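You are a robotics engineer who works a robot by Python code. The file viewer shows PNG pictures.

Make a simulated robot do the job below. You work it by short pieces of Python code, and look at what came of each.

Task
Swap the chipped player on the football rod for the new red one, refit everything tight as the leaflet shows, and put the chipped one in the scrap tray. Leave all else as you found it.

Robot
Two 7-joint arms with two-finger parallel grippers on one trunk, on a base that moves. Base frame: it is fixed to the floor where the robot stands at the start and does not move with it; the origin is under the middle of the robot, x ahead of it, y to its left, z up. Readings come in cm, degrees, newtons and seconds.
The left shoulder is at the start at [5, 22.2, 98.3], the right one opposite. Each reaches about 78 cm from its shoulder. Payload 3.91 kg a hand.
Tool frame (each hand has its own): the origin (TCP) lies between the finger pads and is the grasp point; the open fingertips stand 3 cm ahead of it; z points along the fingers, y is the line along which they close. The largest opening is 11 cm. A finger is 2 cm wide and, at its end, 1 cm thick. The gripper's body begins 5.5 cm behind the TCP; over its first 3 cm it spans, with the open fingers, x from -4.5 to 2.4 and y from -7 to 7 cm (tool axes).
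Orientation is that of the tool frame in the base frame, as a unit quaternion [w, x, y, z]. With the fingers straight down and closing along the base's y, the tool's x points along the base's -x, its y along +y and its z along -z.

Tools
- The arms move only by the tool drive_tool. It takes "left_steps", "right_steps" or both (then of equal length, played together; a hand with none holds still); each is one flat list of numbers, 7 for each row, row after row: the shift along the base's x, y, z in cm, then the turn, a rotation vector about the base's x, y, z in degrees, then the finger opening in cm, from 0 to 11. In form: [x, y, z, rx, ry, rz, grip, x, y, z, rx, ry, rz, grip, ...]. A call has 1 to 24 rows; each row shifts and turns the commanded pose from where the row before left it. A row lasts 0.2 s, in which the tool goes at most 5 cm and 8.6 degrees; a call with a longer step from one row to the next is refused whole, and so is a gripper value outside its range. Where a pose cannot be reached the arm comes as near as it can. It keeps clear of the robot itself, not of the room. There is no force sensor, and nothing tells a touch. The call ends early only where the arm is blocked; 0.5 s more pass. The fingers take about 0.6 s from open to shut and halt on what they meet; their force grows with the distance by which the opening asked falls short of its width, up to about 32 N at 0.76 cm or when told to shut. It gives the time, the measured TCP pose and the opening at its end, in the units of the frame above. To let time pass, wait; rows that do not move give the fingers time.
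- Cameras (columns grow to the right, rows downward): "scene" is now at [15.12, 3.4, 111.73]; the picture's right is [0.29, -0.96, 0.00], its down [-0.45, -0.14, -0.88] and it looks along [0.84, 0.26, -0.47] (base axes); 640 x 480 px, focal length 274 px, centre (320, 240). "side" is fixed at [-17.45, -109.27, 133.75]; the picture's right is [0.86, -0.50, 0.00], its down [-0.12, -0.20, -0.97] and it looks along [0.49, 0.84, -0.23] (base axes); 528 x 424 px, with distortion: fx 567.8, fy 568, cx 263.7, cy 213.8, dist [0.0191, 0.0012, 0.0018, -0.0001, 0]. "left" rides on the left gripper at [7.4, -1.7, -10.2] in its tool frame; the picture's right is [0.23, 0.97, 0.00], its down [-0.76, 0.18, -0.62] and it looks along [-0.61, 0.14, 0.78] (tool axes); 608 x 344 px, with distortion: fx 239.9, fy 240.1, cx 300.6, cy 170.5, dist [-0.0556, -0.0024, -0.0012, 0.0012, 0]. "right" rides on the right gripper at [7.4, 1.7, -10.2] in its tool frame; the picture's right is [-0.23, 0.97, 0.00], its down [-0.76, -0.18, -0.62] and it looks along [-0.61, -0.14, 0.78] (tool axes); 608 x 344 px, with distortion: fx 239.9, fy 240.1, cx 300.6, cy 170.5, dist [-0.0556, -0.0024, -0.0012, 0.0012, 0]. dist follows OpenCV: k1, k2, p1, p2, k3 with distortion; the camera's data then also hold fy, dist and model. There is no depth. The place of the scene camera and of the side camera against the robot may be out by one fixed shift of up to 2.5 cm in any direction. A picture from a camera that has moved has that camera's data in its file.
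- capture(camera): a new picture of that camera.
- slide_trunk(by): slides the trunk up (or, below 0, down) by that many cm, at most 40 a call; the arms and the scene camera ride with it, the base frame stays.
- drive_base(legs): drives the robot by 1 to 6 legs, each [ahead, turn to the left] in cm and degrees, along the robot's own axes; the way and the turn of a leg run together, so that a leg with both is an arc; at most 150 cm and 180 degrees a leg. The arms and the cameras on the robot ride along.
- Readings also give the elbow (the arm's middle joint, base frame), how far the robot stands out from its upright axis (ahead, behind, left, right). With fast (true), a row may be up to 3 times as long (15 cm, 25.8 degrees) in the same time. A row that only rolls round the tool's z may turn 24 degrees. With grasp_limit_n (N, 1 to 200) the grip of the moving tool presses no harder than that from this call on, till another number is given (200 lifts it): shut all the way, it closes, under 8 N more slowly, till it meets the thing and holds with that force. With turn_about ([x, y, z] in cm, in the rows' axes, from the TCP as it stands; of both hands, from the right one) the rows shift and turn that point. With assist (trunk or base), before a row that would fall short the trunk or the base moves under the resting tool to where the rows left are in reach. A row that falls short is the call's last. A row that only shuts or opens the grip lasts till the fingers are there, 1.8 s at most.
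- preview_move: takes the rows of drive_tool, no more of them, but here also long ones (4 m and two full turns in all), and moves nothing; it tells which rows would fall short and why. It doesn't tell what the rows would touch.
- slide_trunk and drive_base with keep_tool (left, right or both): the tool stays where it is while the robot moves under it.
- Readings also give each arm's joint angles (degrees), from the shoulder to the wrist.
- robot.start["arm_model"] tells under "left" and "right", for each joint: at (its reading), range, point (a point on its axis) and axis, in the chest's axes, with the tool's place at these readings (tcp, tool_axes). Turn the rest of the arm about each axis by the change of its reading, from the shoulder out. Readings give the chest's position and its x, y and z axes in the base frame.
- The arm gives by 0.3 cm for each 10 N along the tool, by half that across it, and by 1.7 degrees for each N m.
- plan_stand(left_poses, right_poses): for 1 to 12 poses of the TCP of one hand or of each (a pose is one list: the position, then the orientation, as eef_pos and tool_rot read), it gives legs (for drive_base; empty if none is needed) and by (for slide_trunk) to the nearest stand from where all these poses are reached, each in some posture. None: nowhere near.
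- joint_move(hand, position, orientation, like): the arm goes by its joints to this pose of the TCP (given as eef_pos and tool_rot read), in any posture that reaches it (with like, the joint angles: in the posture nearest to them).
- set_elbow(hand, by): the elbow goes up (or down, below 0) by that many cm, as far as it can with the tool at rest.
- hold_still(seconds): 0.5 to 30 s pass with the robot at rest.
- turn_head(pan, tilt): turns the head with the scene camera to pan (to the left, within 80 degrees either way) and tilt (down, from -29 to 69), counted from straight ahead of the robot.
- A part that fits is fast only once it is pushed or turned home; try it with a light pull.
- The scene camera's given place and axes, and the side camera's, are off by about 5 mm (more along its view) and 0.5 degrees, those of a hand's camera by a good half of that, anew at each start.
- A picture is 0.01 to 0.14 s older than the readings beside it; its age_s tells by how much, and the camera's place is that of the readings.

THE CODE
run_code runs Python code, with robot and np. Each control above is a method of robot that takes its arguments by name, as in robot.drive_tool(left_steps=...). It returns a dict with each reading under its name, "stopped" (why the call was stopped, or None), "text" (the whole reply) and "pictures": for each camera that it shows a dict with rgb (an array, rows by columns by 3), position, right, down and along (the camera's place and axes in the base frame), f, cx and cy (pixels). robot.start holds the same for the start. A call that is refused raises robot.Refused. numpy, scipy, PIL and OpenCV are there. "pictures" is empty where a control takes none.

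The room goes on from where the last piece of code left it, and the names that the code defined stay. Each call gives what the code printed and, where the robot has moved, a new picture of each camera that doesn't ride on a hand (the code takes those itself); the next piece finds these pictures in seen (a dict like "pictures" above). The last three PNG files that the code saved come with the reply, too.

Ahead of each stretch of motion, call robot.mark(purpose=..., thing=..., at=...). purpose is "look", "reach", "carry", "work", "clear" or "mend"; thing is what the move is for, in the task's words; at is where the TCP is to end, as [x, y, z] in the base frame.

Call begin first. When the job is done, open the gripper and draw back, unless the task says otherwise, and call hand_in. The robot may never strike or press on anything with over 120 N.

Request:
begin()

```text
The code runs in /workdir/runs/start0.
time_s: 0.0
left_eef_pos: [28.59, 36.32, 103.79]
left_tool_rot: [-0.001, 0.001, 1.0, 0.0]
left_grip_width: 10.98
left_joint angles: [13.9, 123.8, 13.8, 110.0, 131.9, -102.5, 24.7]
left_elbow: [3.09, 46.38, 115.31]
right_eef_pos: [34.08, 2.19, 110.31]
right_tool_rot: [0.001, 0.001, 1.0, 0.0]
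right_grip_width: 10.99
right_joint angles: [128.0, 5.5, -76.8, 74.2, -55.2, 113.2, -99.3]
right_elbow: [28.13, -23.12, 117.16]
trunk travel left (down, up): [-22.5, 25.7]
robot x, y, heading: [-0.14, 0.06, -0.1]
stands out: [38.6, 29.3, 54.0, 29.6]
chest position: [-0.13, -0.02, 98.37]
chest axes: [[1.0, 0.0, 0.0], [0.0, 1.0, 0.0], [0.0, 0.0, 1.0]]
head pan, tilt: [17.0, 28.3]
at 0 s; pictures: scene, side
```

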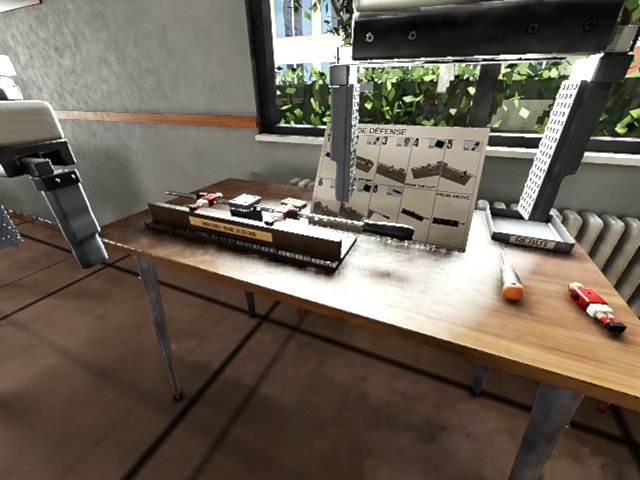

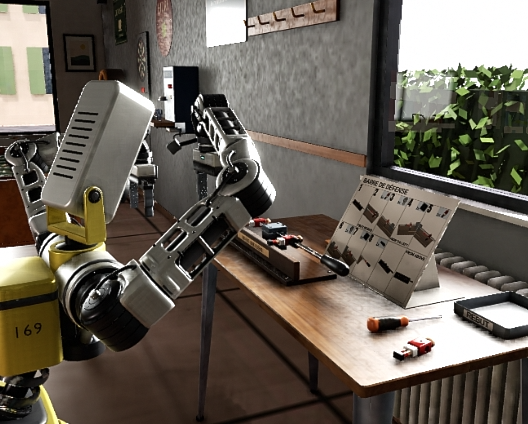

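```python
import numpy as np, cv2
from PIL import Image
print(robot.start.keys())
for k,v in robot.start.items():
    if k not in ('pictures',): print(k, v)
P={}
for c in ['scene','side','left','right']:
    r=robot.capture(camera=c)
    p=r['pictures'][c]; P[c]=p
    print(c,{k:v for k,v in p.items() if k!='rgb'})
def save(rgb,name,box=None,s=1):
    im=Image.fromarray(np.asarray(rgb).astype(np.uint8))
    if box: im=im.crop(box)
    if s!=1: im=im.resize((int(im.width*s),int(im.height*s)),Image.BICUBIC)
    im.save(name)
save(P['left']['rgb'],'l.png',s=2); save(P['right']['rgb'],'r.png',s=2)
save(P['scene']['rgb'],'s.png',box=(130,110,640,350),s=3)
```

```text
dict_keys(['stopped', 'text', 'time_s', 'left_eef_pos', 'left_tool_rot', 'left_grip_width', 'left_joint angles', 'left_elbow', 'right_eef_pos', 'right_tool_rot', 'right_grip_width', 'right_joint angles', 'right_elbow', 'trunk travel left (down, up)', 'robot x, y, heading', 'stands out', 'chest position', 'chest axes', 'head pan, tilt', 'pictures', 'arm_model'])
stopped None
text time_s: 0.0
left_eef_pos: [28.59, 36.32, 103.79]
left_tool_rot: [-0.001, 0.001, 1.0, 0.0]
left_grip_width: 10.98
left_joint angles: [13.9, 123.8, 13.8, 110.0, 131.9, -102.5, 24.7]
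left_elbow: [3.09, 46.38, 115.31]
right_eef_pos: [34.08, 2.19, 110.31]
right_tool_rot: [0.001, 0.001, 1.0, 0.0]
right_grip_width: 10.99
right_joint angles: [128.0, 5.5, -76.8, 74.2, -55.2, 113.2, -99.3]
right_elbow: [28.13, -23.12, 117.16]
trunk travel left (down, up): [-22.5, 25.7]
robot x, y, heading: [-0.14, 0.06, -0.1]
stands out: [38.6, 29.3, 54.0, 29.6]
chest position: [-0.13, -0.02, 98.37]
chest axes: [[1.0, 0.0, 0.0], [0.0, 1.0, 0.0], [0.0, 0.0, 1.0]]
head pan, tilt: [17.0, 28.3]
time_s 0.0
left_eef_pos [28.59, 36.32, 103.79]
left_tool_rot [-0.001, 0.001, 1.0, 0.0]
left_grip_width 10.98
left_joint angles [13.9, 123.8, 13.8, 110.0, 131.9, -102.5, 24.7]
left_elbow [3.09, 46.38, 115.31]
right_eef_pos [34.08, 2.19, 110.31]
right_tool_rot [0.001, 0.001, 1.0, 0.0]
right_grip_width 10.99
right_joint angles [128.0, 5.5, -76.8, 74.2, -55.2, 113.2, -99.3]
right_elbow [28.13, -23.12, 117.16]
trunk travel left (down, up) [-22.5, 25.7]
robot x, y, heading [-0.14, 0.06, -0.1]
stands out [38.6, 29.3, 54.0, 29.6]
chest position [-0.13, -0.02, 98.37]
chest axes [[1.0, 0.0, 0.0], [0.0, 1.0, 0.0], [0.0, 0.0, 1.0]]
head pan, tilt [17.0, 28.3]
arm_model {'left': {'at': [13.92, 123.77, 13.82, 110.0, 131.91, -102.47, 24.72], 'range': [[-66.0, 170.0], [-23.0, 147.0], [-147.0, 147.0], [2.0, 144.0], [-164.0, 164.0], [-115.0, 115.0], [-172.0, 172.0]], 'point': [[5.0, 15.78, 0.0], [5.0, 22.22, 0.0], [3.81, 29.65, 4.82], [2.81, 46.7, 16.91], [11.34, 44.4, 20.21], [28.71, 36.39, 24.44], [28.71, 36.39, 18.94]], 'axis': [[0.0, -1.0, 0.0], [0.9706, 0.0, 0.2405], [0.1337, -0.8313, -0.5395], [0.426, 0.5397, -0.7261], [-0.8866, 0.409, -0.216], [-0.4188, -0.9081, -0.0008], [-0.0005, -0.0007, 1.0]], 'slides': [False, False, False, False, False, False, False], 'tcp': [28.71, 36.4, 5.44], 'tool_axes':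 [[-1.0, 0.0006, -0.0005], [0.0006, 1.0, 0.0007], [0.0005, 0.0007, -1.0]]}, 'right': {'at': [127.96, 5.49, -76.84, 74.22, -55.18, 113.22, -99.34], 'range': [[-66.0, 170.0], [-23.0, 147.0], [-147.0, 147.0], [2.0, 144.0], [-164.0, 164.0], [-115.0, 115.0], [-172.0, 172.0]], 'point': [[5.0, -15.78, 0.0], [5.0, -22.22, 0.0], [12.01, -23.08, 5.47], [28.22, -23.13, 18.7], [31.15, -15.49, 23.38], [34.07, 2.27, 31.1], [34.07, 2.27, 25.6]], 'axis': [[0.0, -1.0, 0.0], [0.6151, 0.0, -0.7885], [0.7848, -0.0956, 0.6123], [-0.6161, -0.2267, 0.7543], [0.1493, 0.9067, 0.3944], [-0.9867, 0.1625, 0.0], [0.0, 0.0002, -1.0]], 'slides': [False, False, False, False, False, False, False], 'tcp': [34.07, 2.27, 12.1], 'tool_axes': [[-1.0, 0.0002, 0.0], [0.0002, 1.0, 0.0002], [0.0, 0.0002, -1.0]]}}
scene {'position': array([ 15.12,   3.4 , 111.73]), 'right': array([ 0.2928, -0.9562,  0.    ]), 'down': array([-0.4534, -0.1388, -0.8804]), 'along': array([ 0.8418,  0.2578, -0.4742]), 'f': 273.9, 'cx': 320.0, 'cy': 240.0, 'age_s': 0.027}
side {'position': array([ -17.45, -109.27,  133.75]), 'right': array([ 0.8639, -0.5037,  0.    ]), 'down': array([-0.1178, -0.2021, -0.9722]), 'along': array([ 0.4897,  0.8399, -0.234 ]), 'f': 567.8, 'cx': 263.7, 'cy': 213.8, 'fy': 568.0, 'dist': array([ 0.0191,  0.0012,  0.0018, -0.0001,  0.    ]), 'model': 'radial', 'age_s': 0.022}
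left {'position': array([ 21.09,  34.83, 114.01]), 'right': array([-0.2254,  0.9743,  0.0018]), 'down': array([0.7626, 0.1753, 0.6226]), 'along': array([ 0.6062,  0.1418, -0.7825]), 'f': 239.9, 'cx': 300.6, 'cy': 170.5, 'fy': 240.1, 'dist': array([-0.0556, -0.0024, -0.0012,  0.0012,  0.    ]), 'model': 'radial', 'age_s': 0.033}
right {'position': array([ 26.82,   3.92, 120.62]), 'right': array([ 0.2271,  0.9739, -0.0016]), 'down': array([ 0.7624, -0.1767,  0.6225]), 'along': array([ 0.6059, -0.1426, -0.7827]), 'f': 239.9, 'cx': 300.6, 'cy': 170.5, 'fy': 240.1, 'dist': array([-0.0556, -0.0024, -0.0012,  0.0012,  0.    ]), 'model': 'radial', 'age_s': 0.03}
at 0 s; pictures: l.png, r.png, s.png
```

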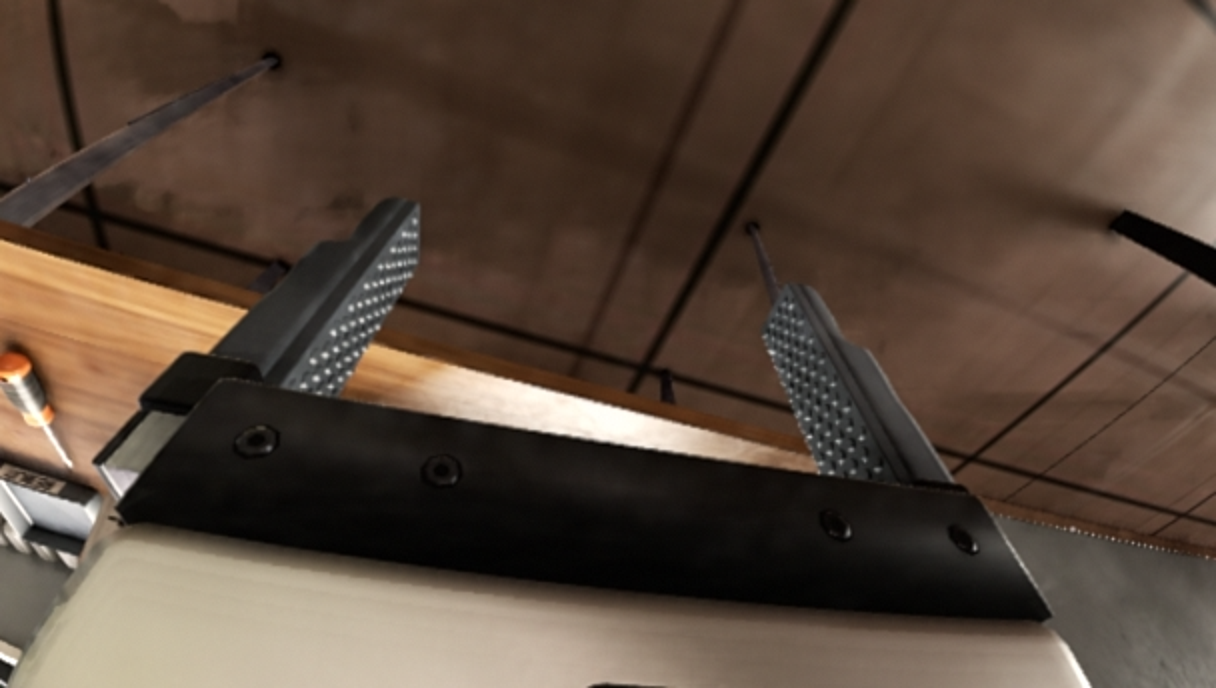

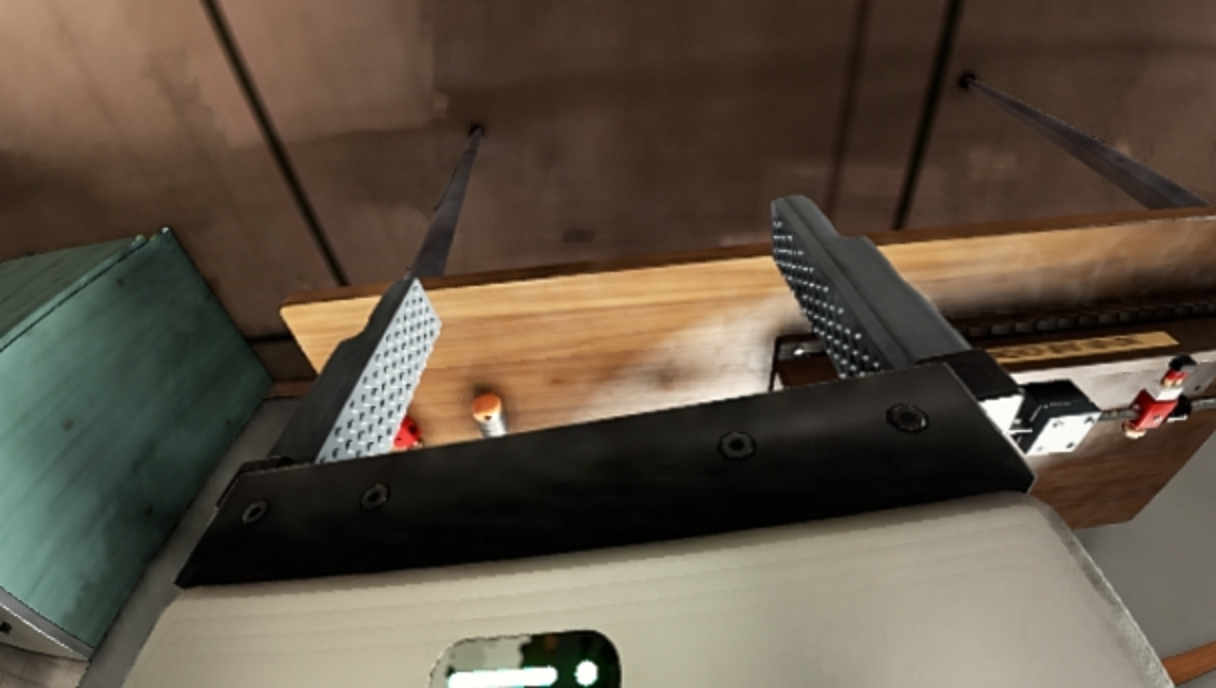

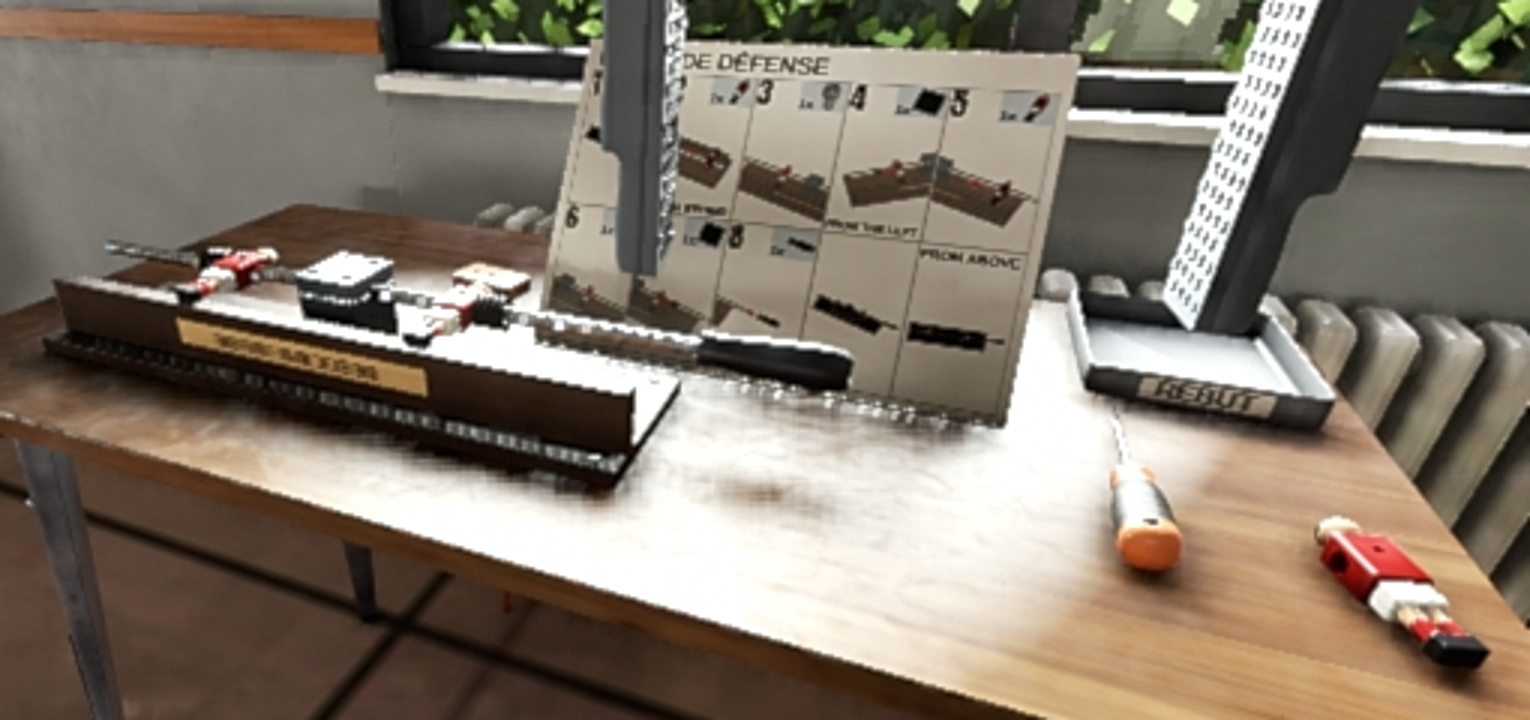

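```python
save(P['side']['rgb'],'s1.png',box=(220,160,528,400),s=5)
def ray(p,u,v):
    fx=p['f']; fy=p.get('fy',fx)
    K=np.array([[fx,0,p['cx']],[0,fy,p['cy']],[0,0,1.]])
    d=np.array(p.get('dist',np.zeros(5)),float)
    x=cv2.undistortPointsIter(np.array([[[u,v]]],float),K,d,None,None,(cv2.TERM_CRITERIA_COUNT|cv2.TERM_CRITERIA_EPS,50,1e-9))[0,0]
    r=x[0]*np.array(p['right'])+x[1]*np.array(p['down'])+np.array(p['along'])
    return np.array(p['position'],float), r/np.linalg.norm(r)
def proj(p,X):
    X=np.atleast_2d(np.array(X,float))-np.array(p['position'])
    c=np.stack([X@np.array(p['right']),X@np.array(p['down']),X@np.array(p['along'])],1)
    fx=p['f']; fy=p.get('fy',fx)
    K=np.array([[fx,0,p['cx']],[0,fy,p['cy']],[0,0,1.]])
    uv,_=cv2.projectPoints(c,np.zeros(3),np.zeros(3),K,np.array(p.get('dist',np.zeros(5)),float))
    return uv[:,0]
def tri(*obs):
    A=np.zeros((3,3));b=np.zeros(3);rs=[]
    for p,u,v in obs:
        o,r=ray(p,u,v);M=np.eye(3)-np.outer(r,r);A+=M;b+=M@o;rs.append((o,M))
    X=np.linalg.solve(A,b)
    return X.round(2),[round(float(np.linalg.norm(M@(X-o))),2) for o,M in rs]
def onz(p,u,v,z):
    o,r=ray(p,u,v);return (o+r*(z-o[2])/r[2]).round(2)
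S=P['scene'];D=P['side']
print('driver butt',tri((S,513,293),(D,371,325)))
print('handle end',tri((S,413,234),(D,347,271)))
print('foot new',tri((S,616,327),(D,397,356)))
print('leaflet TR',tri((S,490,128),(D,460,201)))
print('leaflet BR',tri((S,465,252),(D,404,309)))
print('jig corner',tri((S,334,272),(D,288,287)))
print('block',tri((S,245,199),(D,275,227)))
```

```text
driver butt (array([ 63.29, -18.81,  79.4 ]), [0.0, 0.0])
handle end (array([70.82, -0.33, 85.2 ]), [0.1, 0.1])
foot new (array([ 58.85, -32.01,  79.05]), [0.14, 0.14])
leaflet TR (array([ 93.86, -14.8 , 104.1 ]), [0.19, 0.19])
leaflet BR (array([ 78.83, -13.22,  78.08]), [0.18, 0.18])
jig corner (array([62.67, 14.81, 77.54]), [0.04, 0.04])
block (array([75.46, 42.73, 86.64]), [0.16, 0.16])
at 0 s; pictures: s1.png
```

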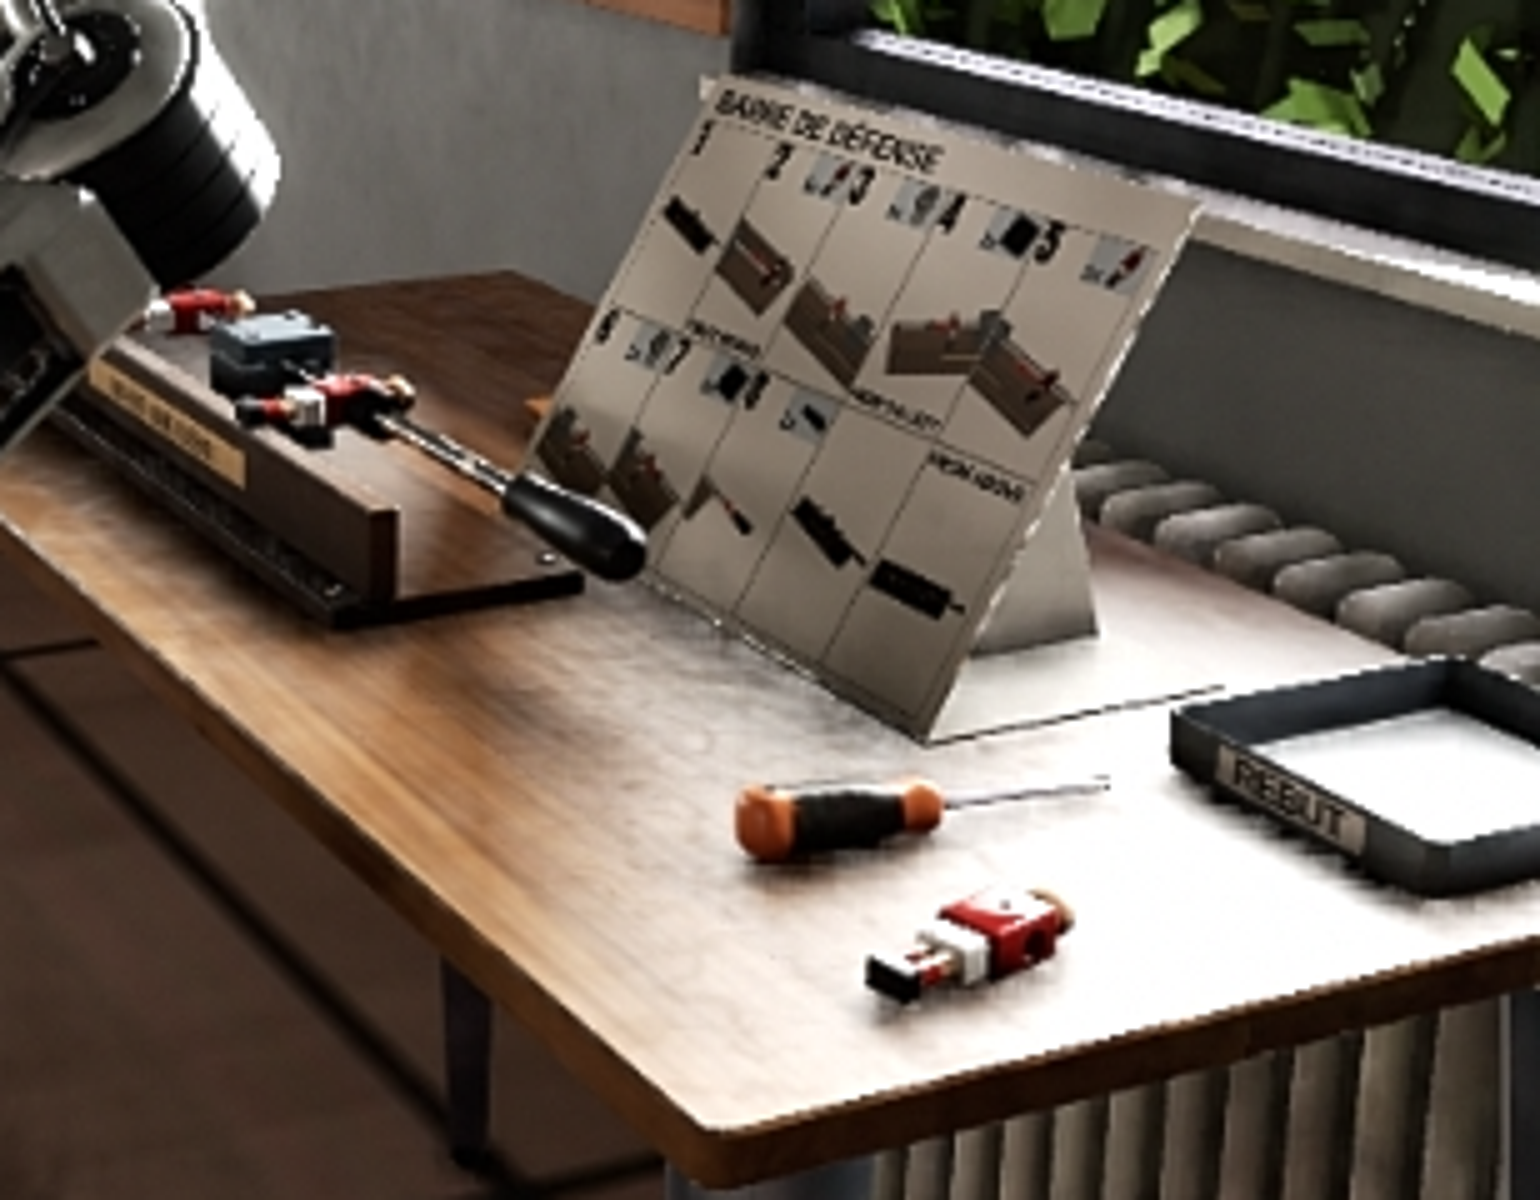

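```python
for n,uv in dict(e1=(103,240),e2=(320,309),e3=(640,400),jigL=(145,228),jigR=(334,272),jigRB=(357,240),trayFL=(492,241),trayFR=(571,253),leafBL=(310,214),tip=(501,243)).items(): print(n,onz(S,*uv,77.3))
print('table corner',onz(D,363,386,77.3), onz(D,220,262,77.3),onz(D,528,347,77.3))
for n,uv in dict(rodL=(165,192),pL=(208,199),pR=(285,211),h0=(363,226),h1=(413,233)).items(): print(n,onz(S,*uv,85.2))
print('legs',onz(S,178,398,0),onz(S,252,313,0),onz(S,478,393,0))
print(tri((S,363,226),(D,322,258)), tri((S,285,208),(D,289,238)), tri((S,208,196),(D,259,220)))
```

```text
e1 [59.4  77.12 77.3 ]
e2 [51.11 14.42 77.3 ]
e3 [ 47.13 -29.36  77.3 ]
jigL [68.44 72.54 77.3 ]
jigR [63.08 14.9  77.3 ]
jigRB [79.11 12.74 77.3 ]
trayFL [ 88.97 -21.35  77.3 ]
trayFR [ 87.76 -38.31  77.3 ]
leafBL [92.17 30.36 77.3 ]
tip [ 88.44 -23.33  77.3 ]
table corner [ 47.26 -35.32  77.3 ] [56.27 44.42 77.3 ] [ 88.3 -40.6  77.3]
rodL [77.78 71.67 85.2 ]
pL [76.32 55.28 85.2 ]
pR [74.48 30.88 85.2 ]
h0 [71.43 10.49 85.2 ]
h1 [71.08 -0.32 85.2 ]
legs [63.87 80.02  0.  ] [117.3   75.62   0.  ] [102.73 -39.55   0.  ]
(array([70.68, 10.4 , 85.68]), [0.12, 0.12]) (array([72.73, 30.04, 86.53]), [0.23, 0.23]) (array([76.68, 55.37, 85.93]), [0.02, 0.02])
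at 0 s; pictures: none, as the robot has not moved
```

```python
im=np.ascontiguousarray(D['rgb']).copy()
im=cv2.resize(im,None,fx=3,fy=3,interpolation=cv2.INTER_CUBIC)
for z in (77,85,98):
    for x in (0,10,20,30):
        u,v=proj(D,[x,0,z])[0]*3+1
        cv2.circle(im,(int(u),int(v)),4,(0,255,255),-1); cv2.putText(im,f'{x},{z}',(int(u)+4,int(v)),0,0.5,(0,255,255),1)
save(im,'s1.png',box=(0,500,900,1272))
from scipy.spatial.transform import Rotation as Rot
def q2R(q): return Rot.from_quat([q[1],q[2],q[3],q[0]]).as_matrix()
def R2q(R):
    q=Rot.from_matrix(R).as_quat(); return [float(q[3]),float(q[0]),float(q[1]),float(q[2])]
dn=[0,0,1,0]
try:
    r=robot.plan_stand(left_poses=[[73,30,105]+dn,[73,30,87]+dn],right_poses=[[68,-19,79]+dn,[63,-31,79]+dn,[71,5,86]+dn,[72,25,86]+dn])
    print(r)
except Exception as e: print(e)
```

```text
{'stopped': None, 'text': 'legs: [[0.0, 21.8], [40.39, 0.0], [0.0, -21.8]]\nby: 0.0', 'legs': [[0.0, 21.8], [40.39, 0.0], [0.0, -21.8]], 'by': 0.0, 'pictures': {}}
at 0 s; pictures: scene, side, s1.png
```

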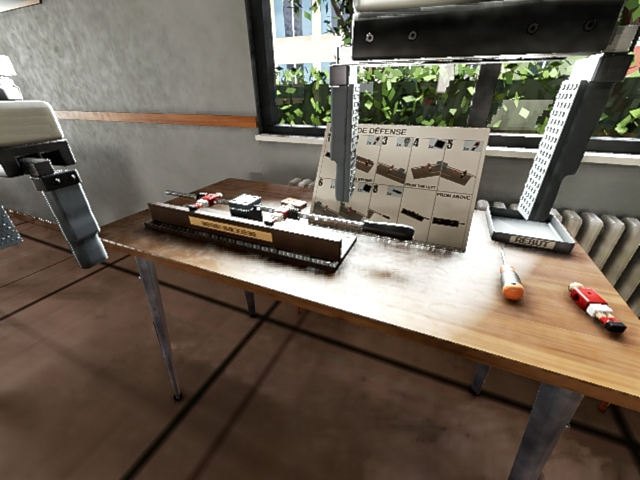

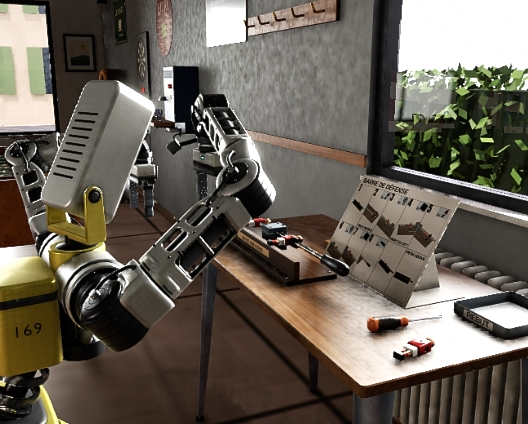

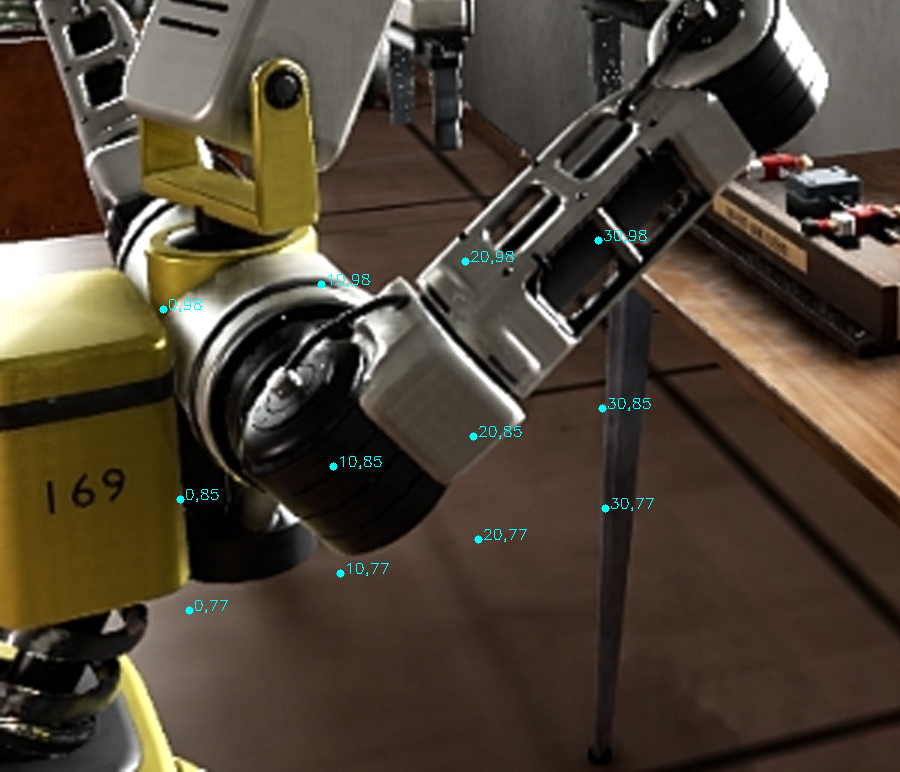

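```python
robot.mark(purpose="reach",thing="football rod",at=[66,15,110])
r=robot.drive_base(legs=[[18.7,55],[18.7,-60.3]])
print(r['text'])
```

```text
time_s: 5.5
left_eef_pos: [65.08, 48.1, 103.73]
left_tool_rot: [0.0, 0.057, 0.998, 0.001]
left_grip_width: 10.98
left_joint angles: [14.0, 123.7, 13.8, 110.1, 131.9, -102.5, 24.8]
left_elbow: [40.8, 61.17, 115.3]
right_eef_pos: [66.47, 13.55, 110.37]
right_tool_rot: [0.0, 0.058, 0.998, 0.0]
right_grip_width: 10.99
right_joint angles: [127.9, 5.5, -76.8, 74.2, -55.2, 113.3, -99.4]
right_elbow: [57.42, -11.09, 117.17]
trunk travel left (down, up): [-22.5, 25.7]
robot x, y, heading: [32.35, 15.53, -6.7]
stands out: [38.6, 29.3, 54.0, 29.6]
chest position: [32.42, 15.22, 98.21]
chest axes: [[0.9934, -0.1144, 0.0002], [0.1144, 0.9934, 0.0], [-0.0002, 0.0, 1.0]]
head pan, tilt: [17.0, 28.3]
at 6 s; pictures: scene, side
```

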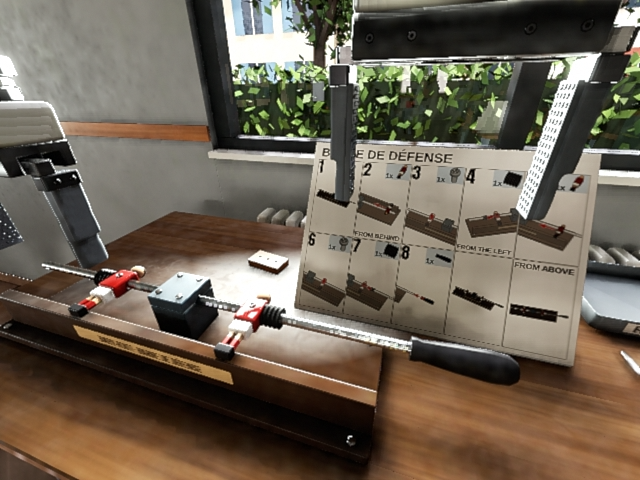

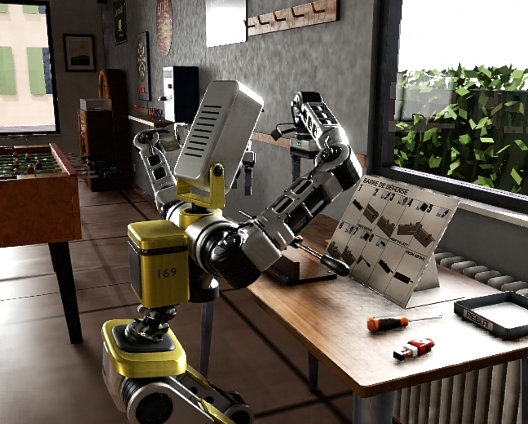

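```python
def cap(c): 
    return robot.capture(camera=c)['pictures'][c]
S1=cap('scene'); L1=cap('left'); R1=cap('right')
save(S1['rgb'],'s1.png',box=(290,135,610,375),s=5)
save(S1['rgb'],'s2.png',box=(30,240,330,380),s=5)
save(np.vstack([np.rot90(L1['rgb'],2),np.rot90(R1['rgb'],2)]),'s3.png',s=2)
```

```text
at 6 s; pictures: s1.png, s2.png, s3.png
```

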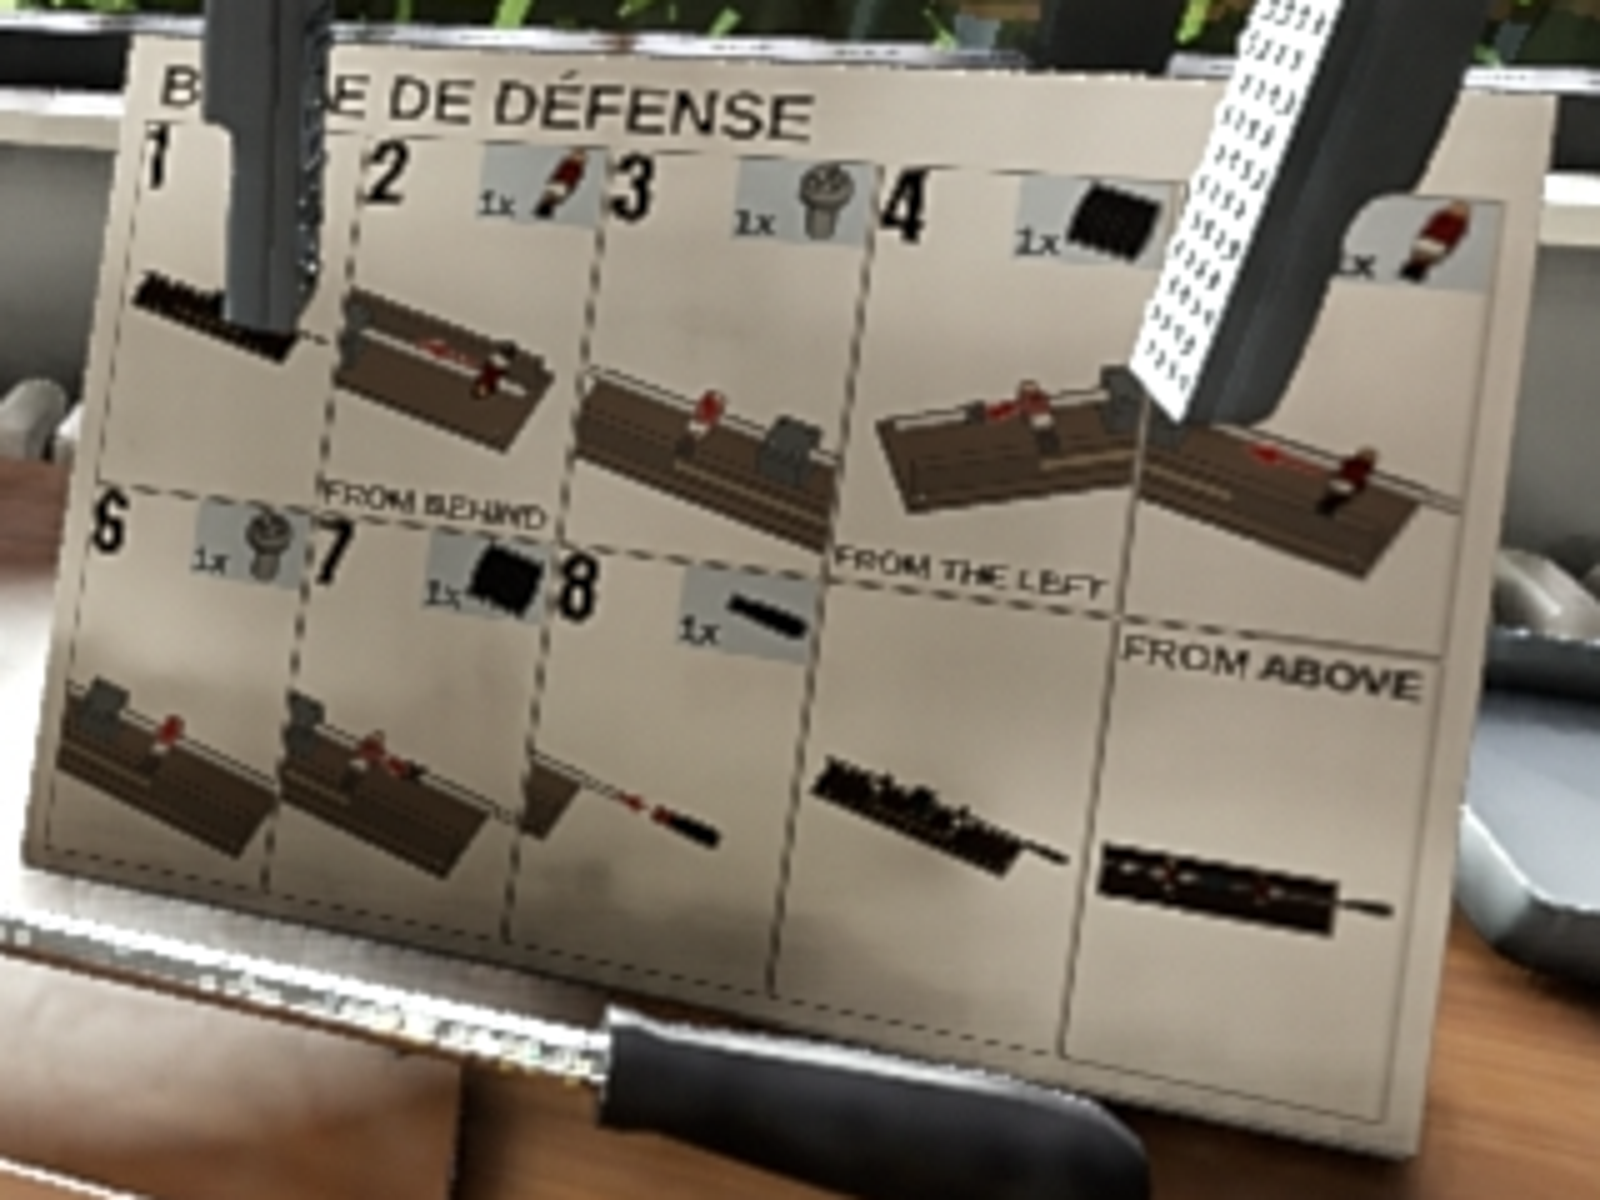

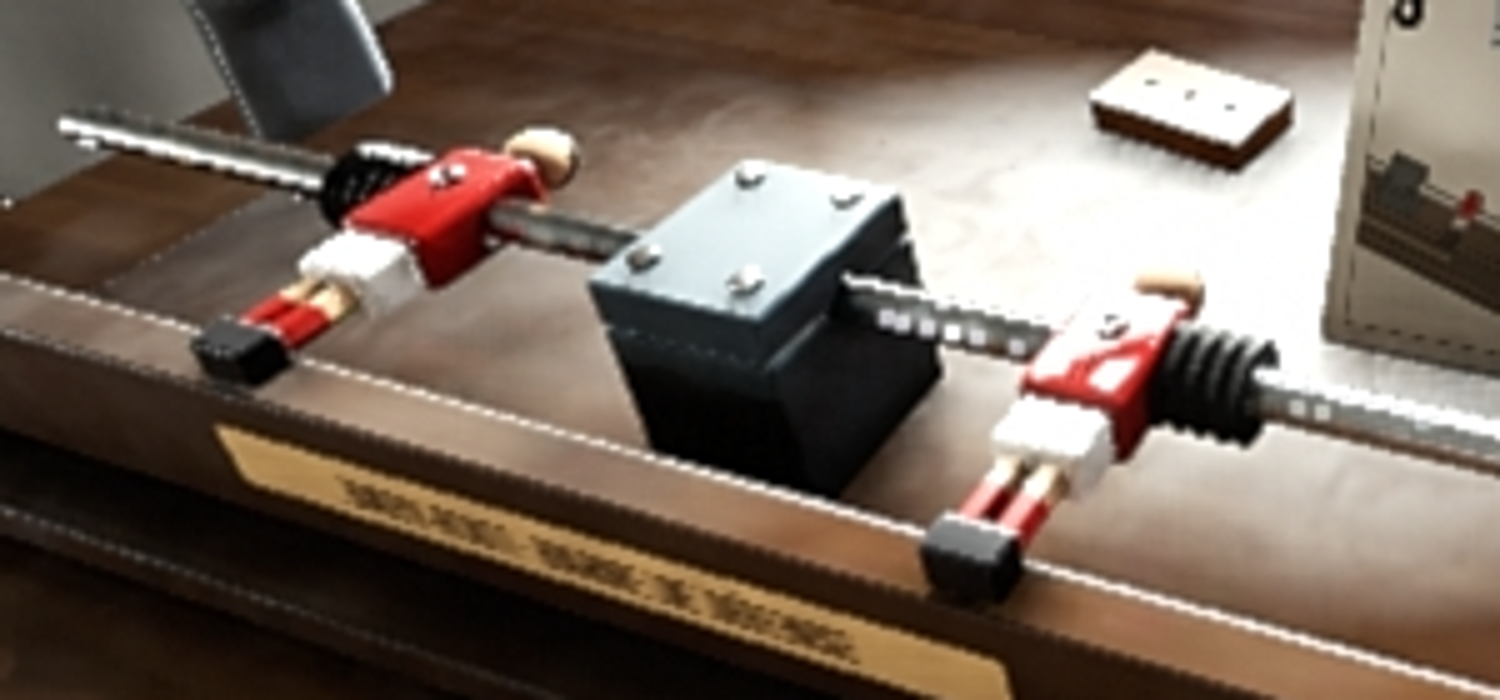

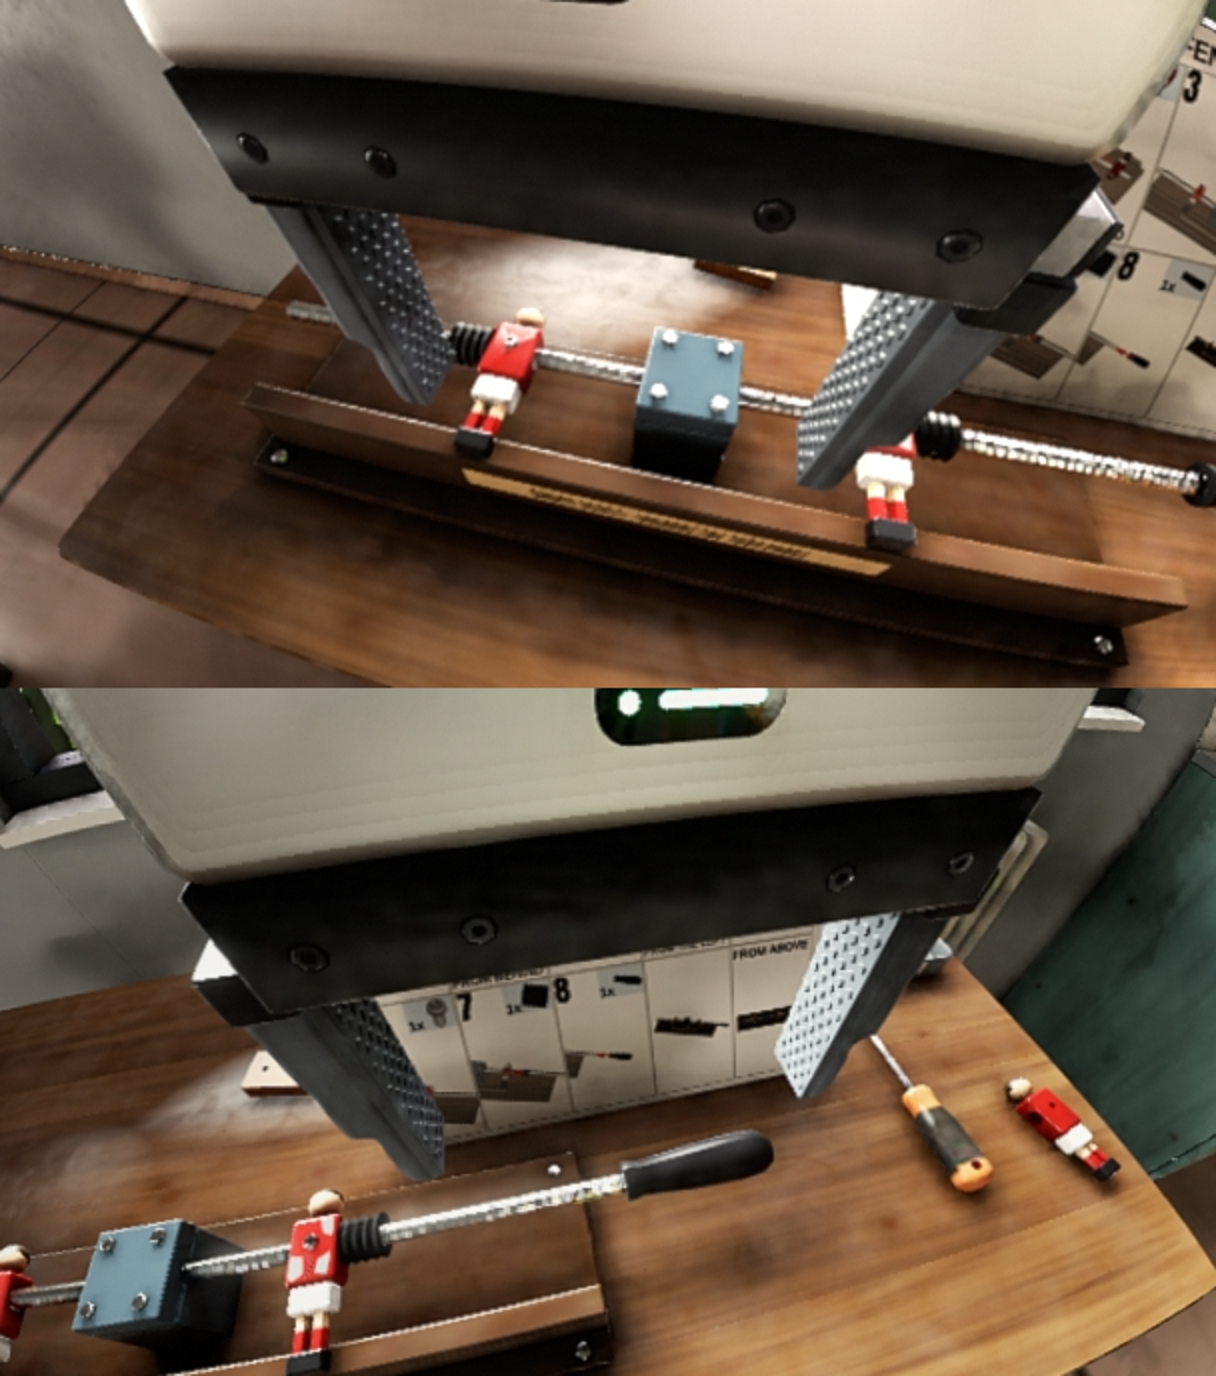

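```python
def zoom(p,box,s,rot=False,grid=10):
    # box in original pixel coords; draws ticks with original coords
    x0,y0,x1,y1=box
    im=np.asarray(p['rgb'])[y0:y1,x0:x1]
    im=cv2.resize(im,None,fx=s,fy=s,interpolation=cv2.INTER_CUBIC)
    if rot: im=np.ascontiguousarray(im[::-1,::-1])
    H,W=im.shape[:2]
    if grid:
        for x in range((x0//grid+1)*grid,x1,grid):
            X=int((x-x0+.5)*s); X=W-X if rot else X
            cv2.line(im,(X,0),(X,8),(0,255,255),1); cv2.putText(im,str(x),(X-12,20),0,0.4,(0,255,255),1)
        for y in range((y0//grid+1)*grid,y1,grid):
            Y=int((y-y0+.5)*s); Y=H-Y if rot else Y
            cv2.line(im,(0,Y),(8,Y),(0,255,255),1); cv2.putText(im,str(y),(10,Y+4),0,0.4,(0,255,255),1)
    return im
save(zoom(S1,(295,230,455,320),10,grid=0),'s1.png')
save(zoom(R1,(270,110,410,210),10,True),'s2.png')
save(zoom(R1,(30,80,190,190),9,True),'s3.png')
```

```text
at 6 s; pictures: s1.png, s2.png, s3.png
```

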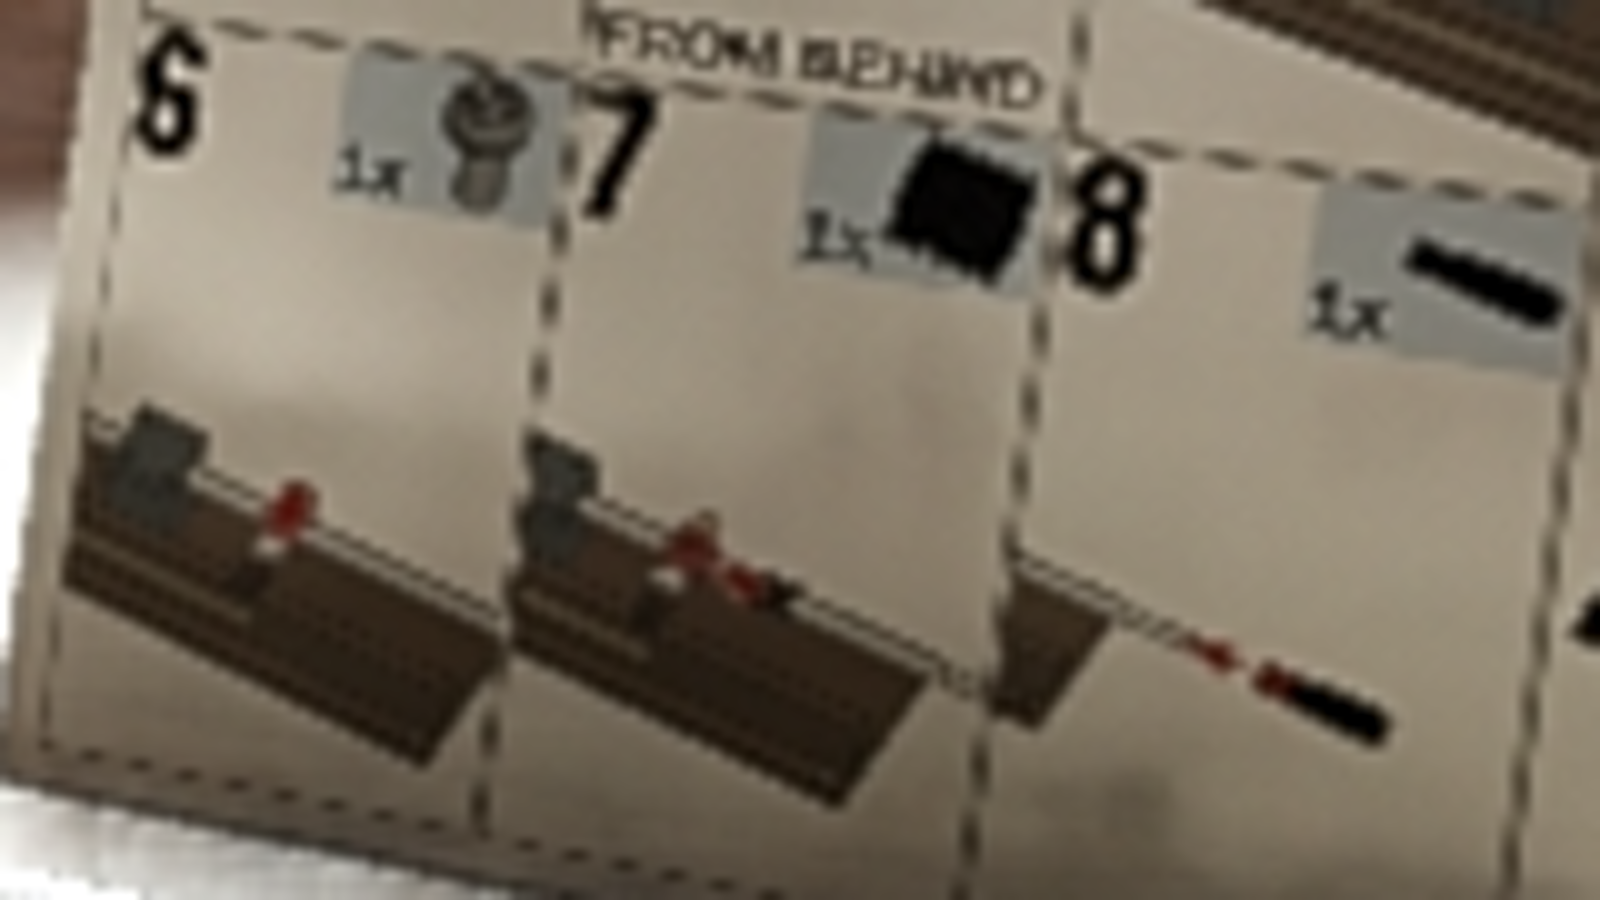

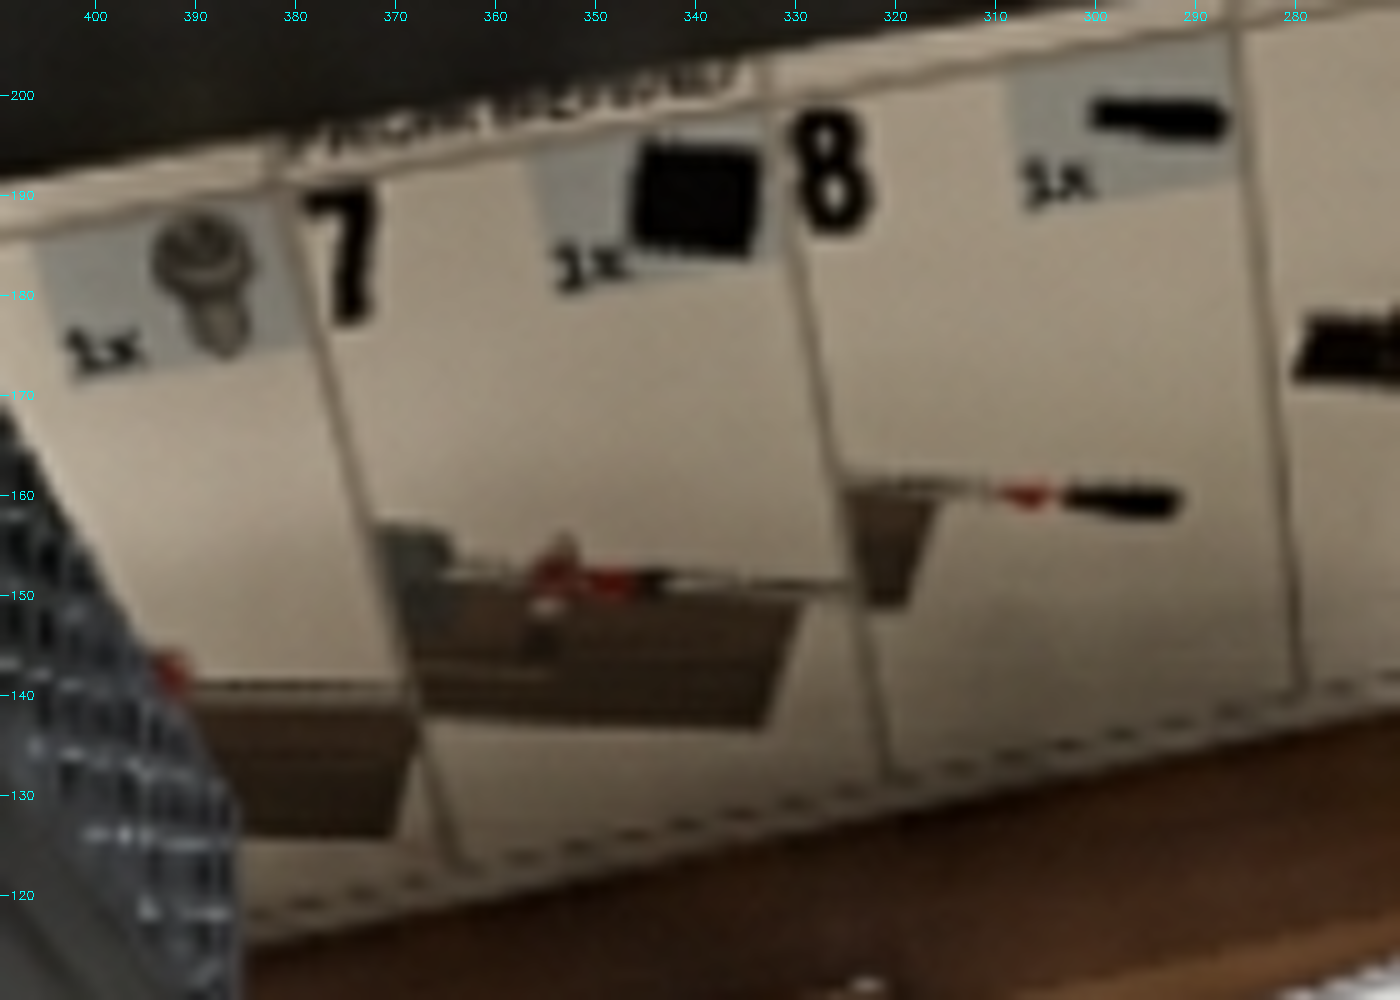

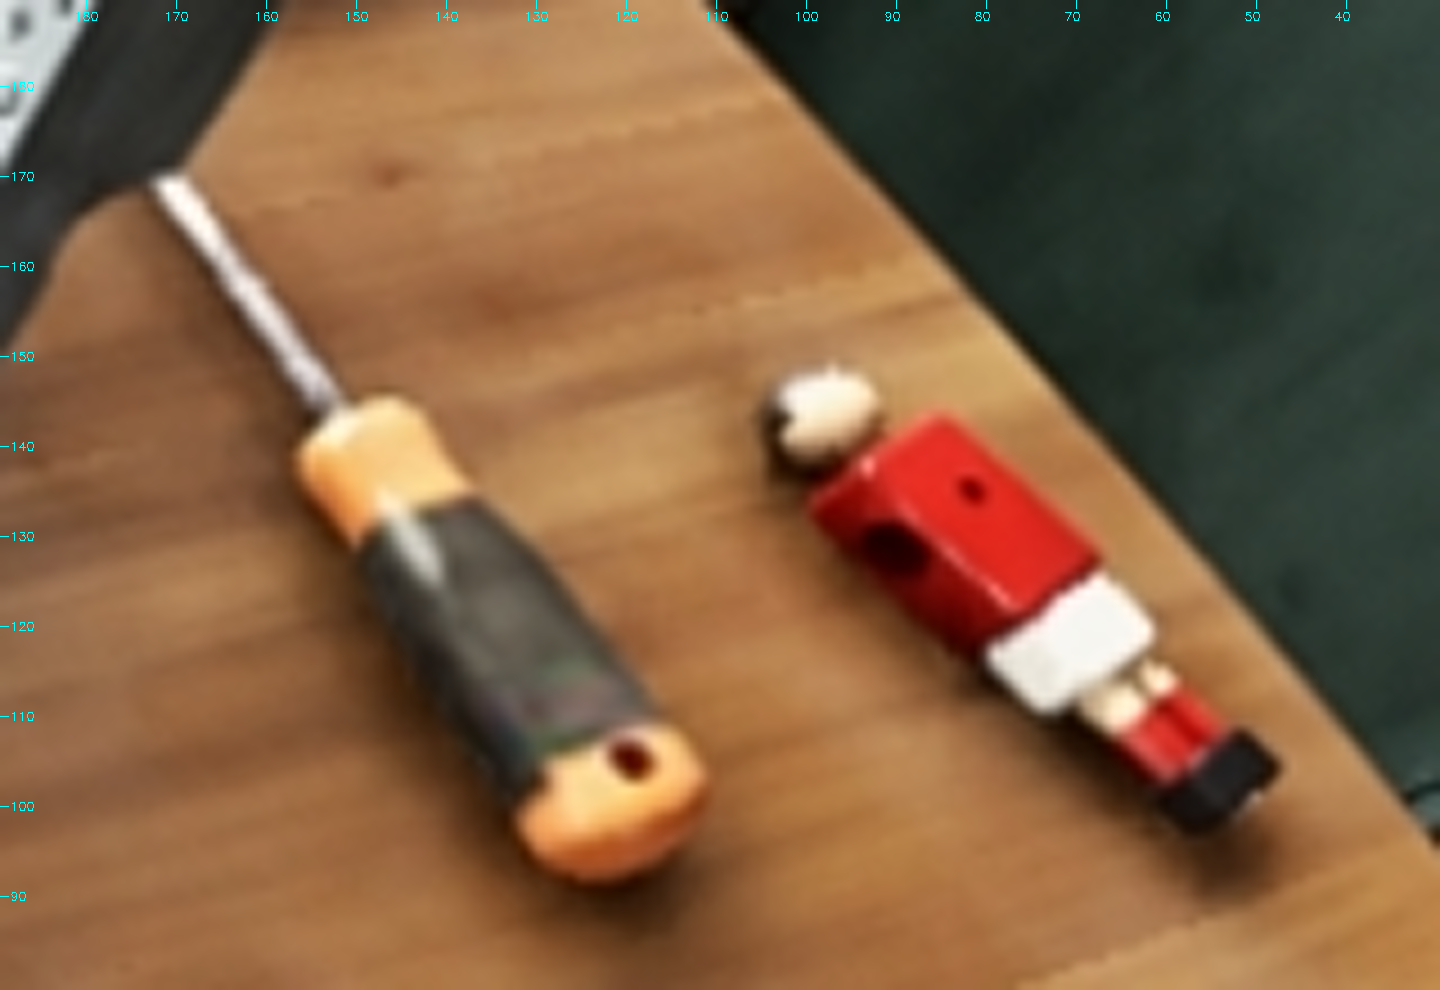

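```python
save(zoom(R1,(400,0,608,120),7,True),'s1.png')
save(zoom(R1,(205,0,425,135),7,True),'s2.png')
save(zoom(L1,(0,10,310,190),5,True),'s3.png')
```

```text
at 6 s; pictures: s1.png, s2.png, s3.png
```

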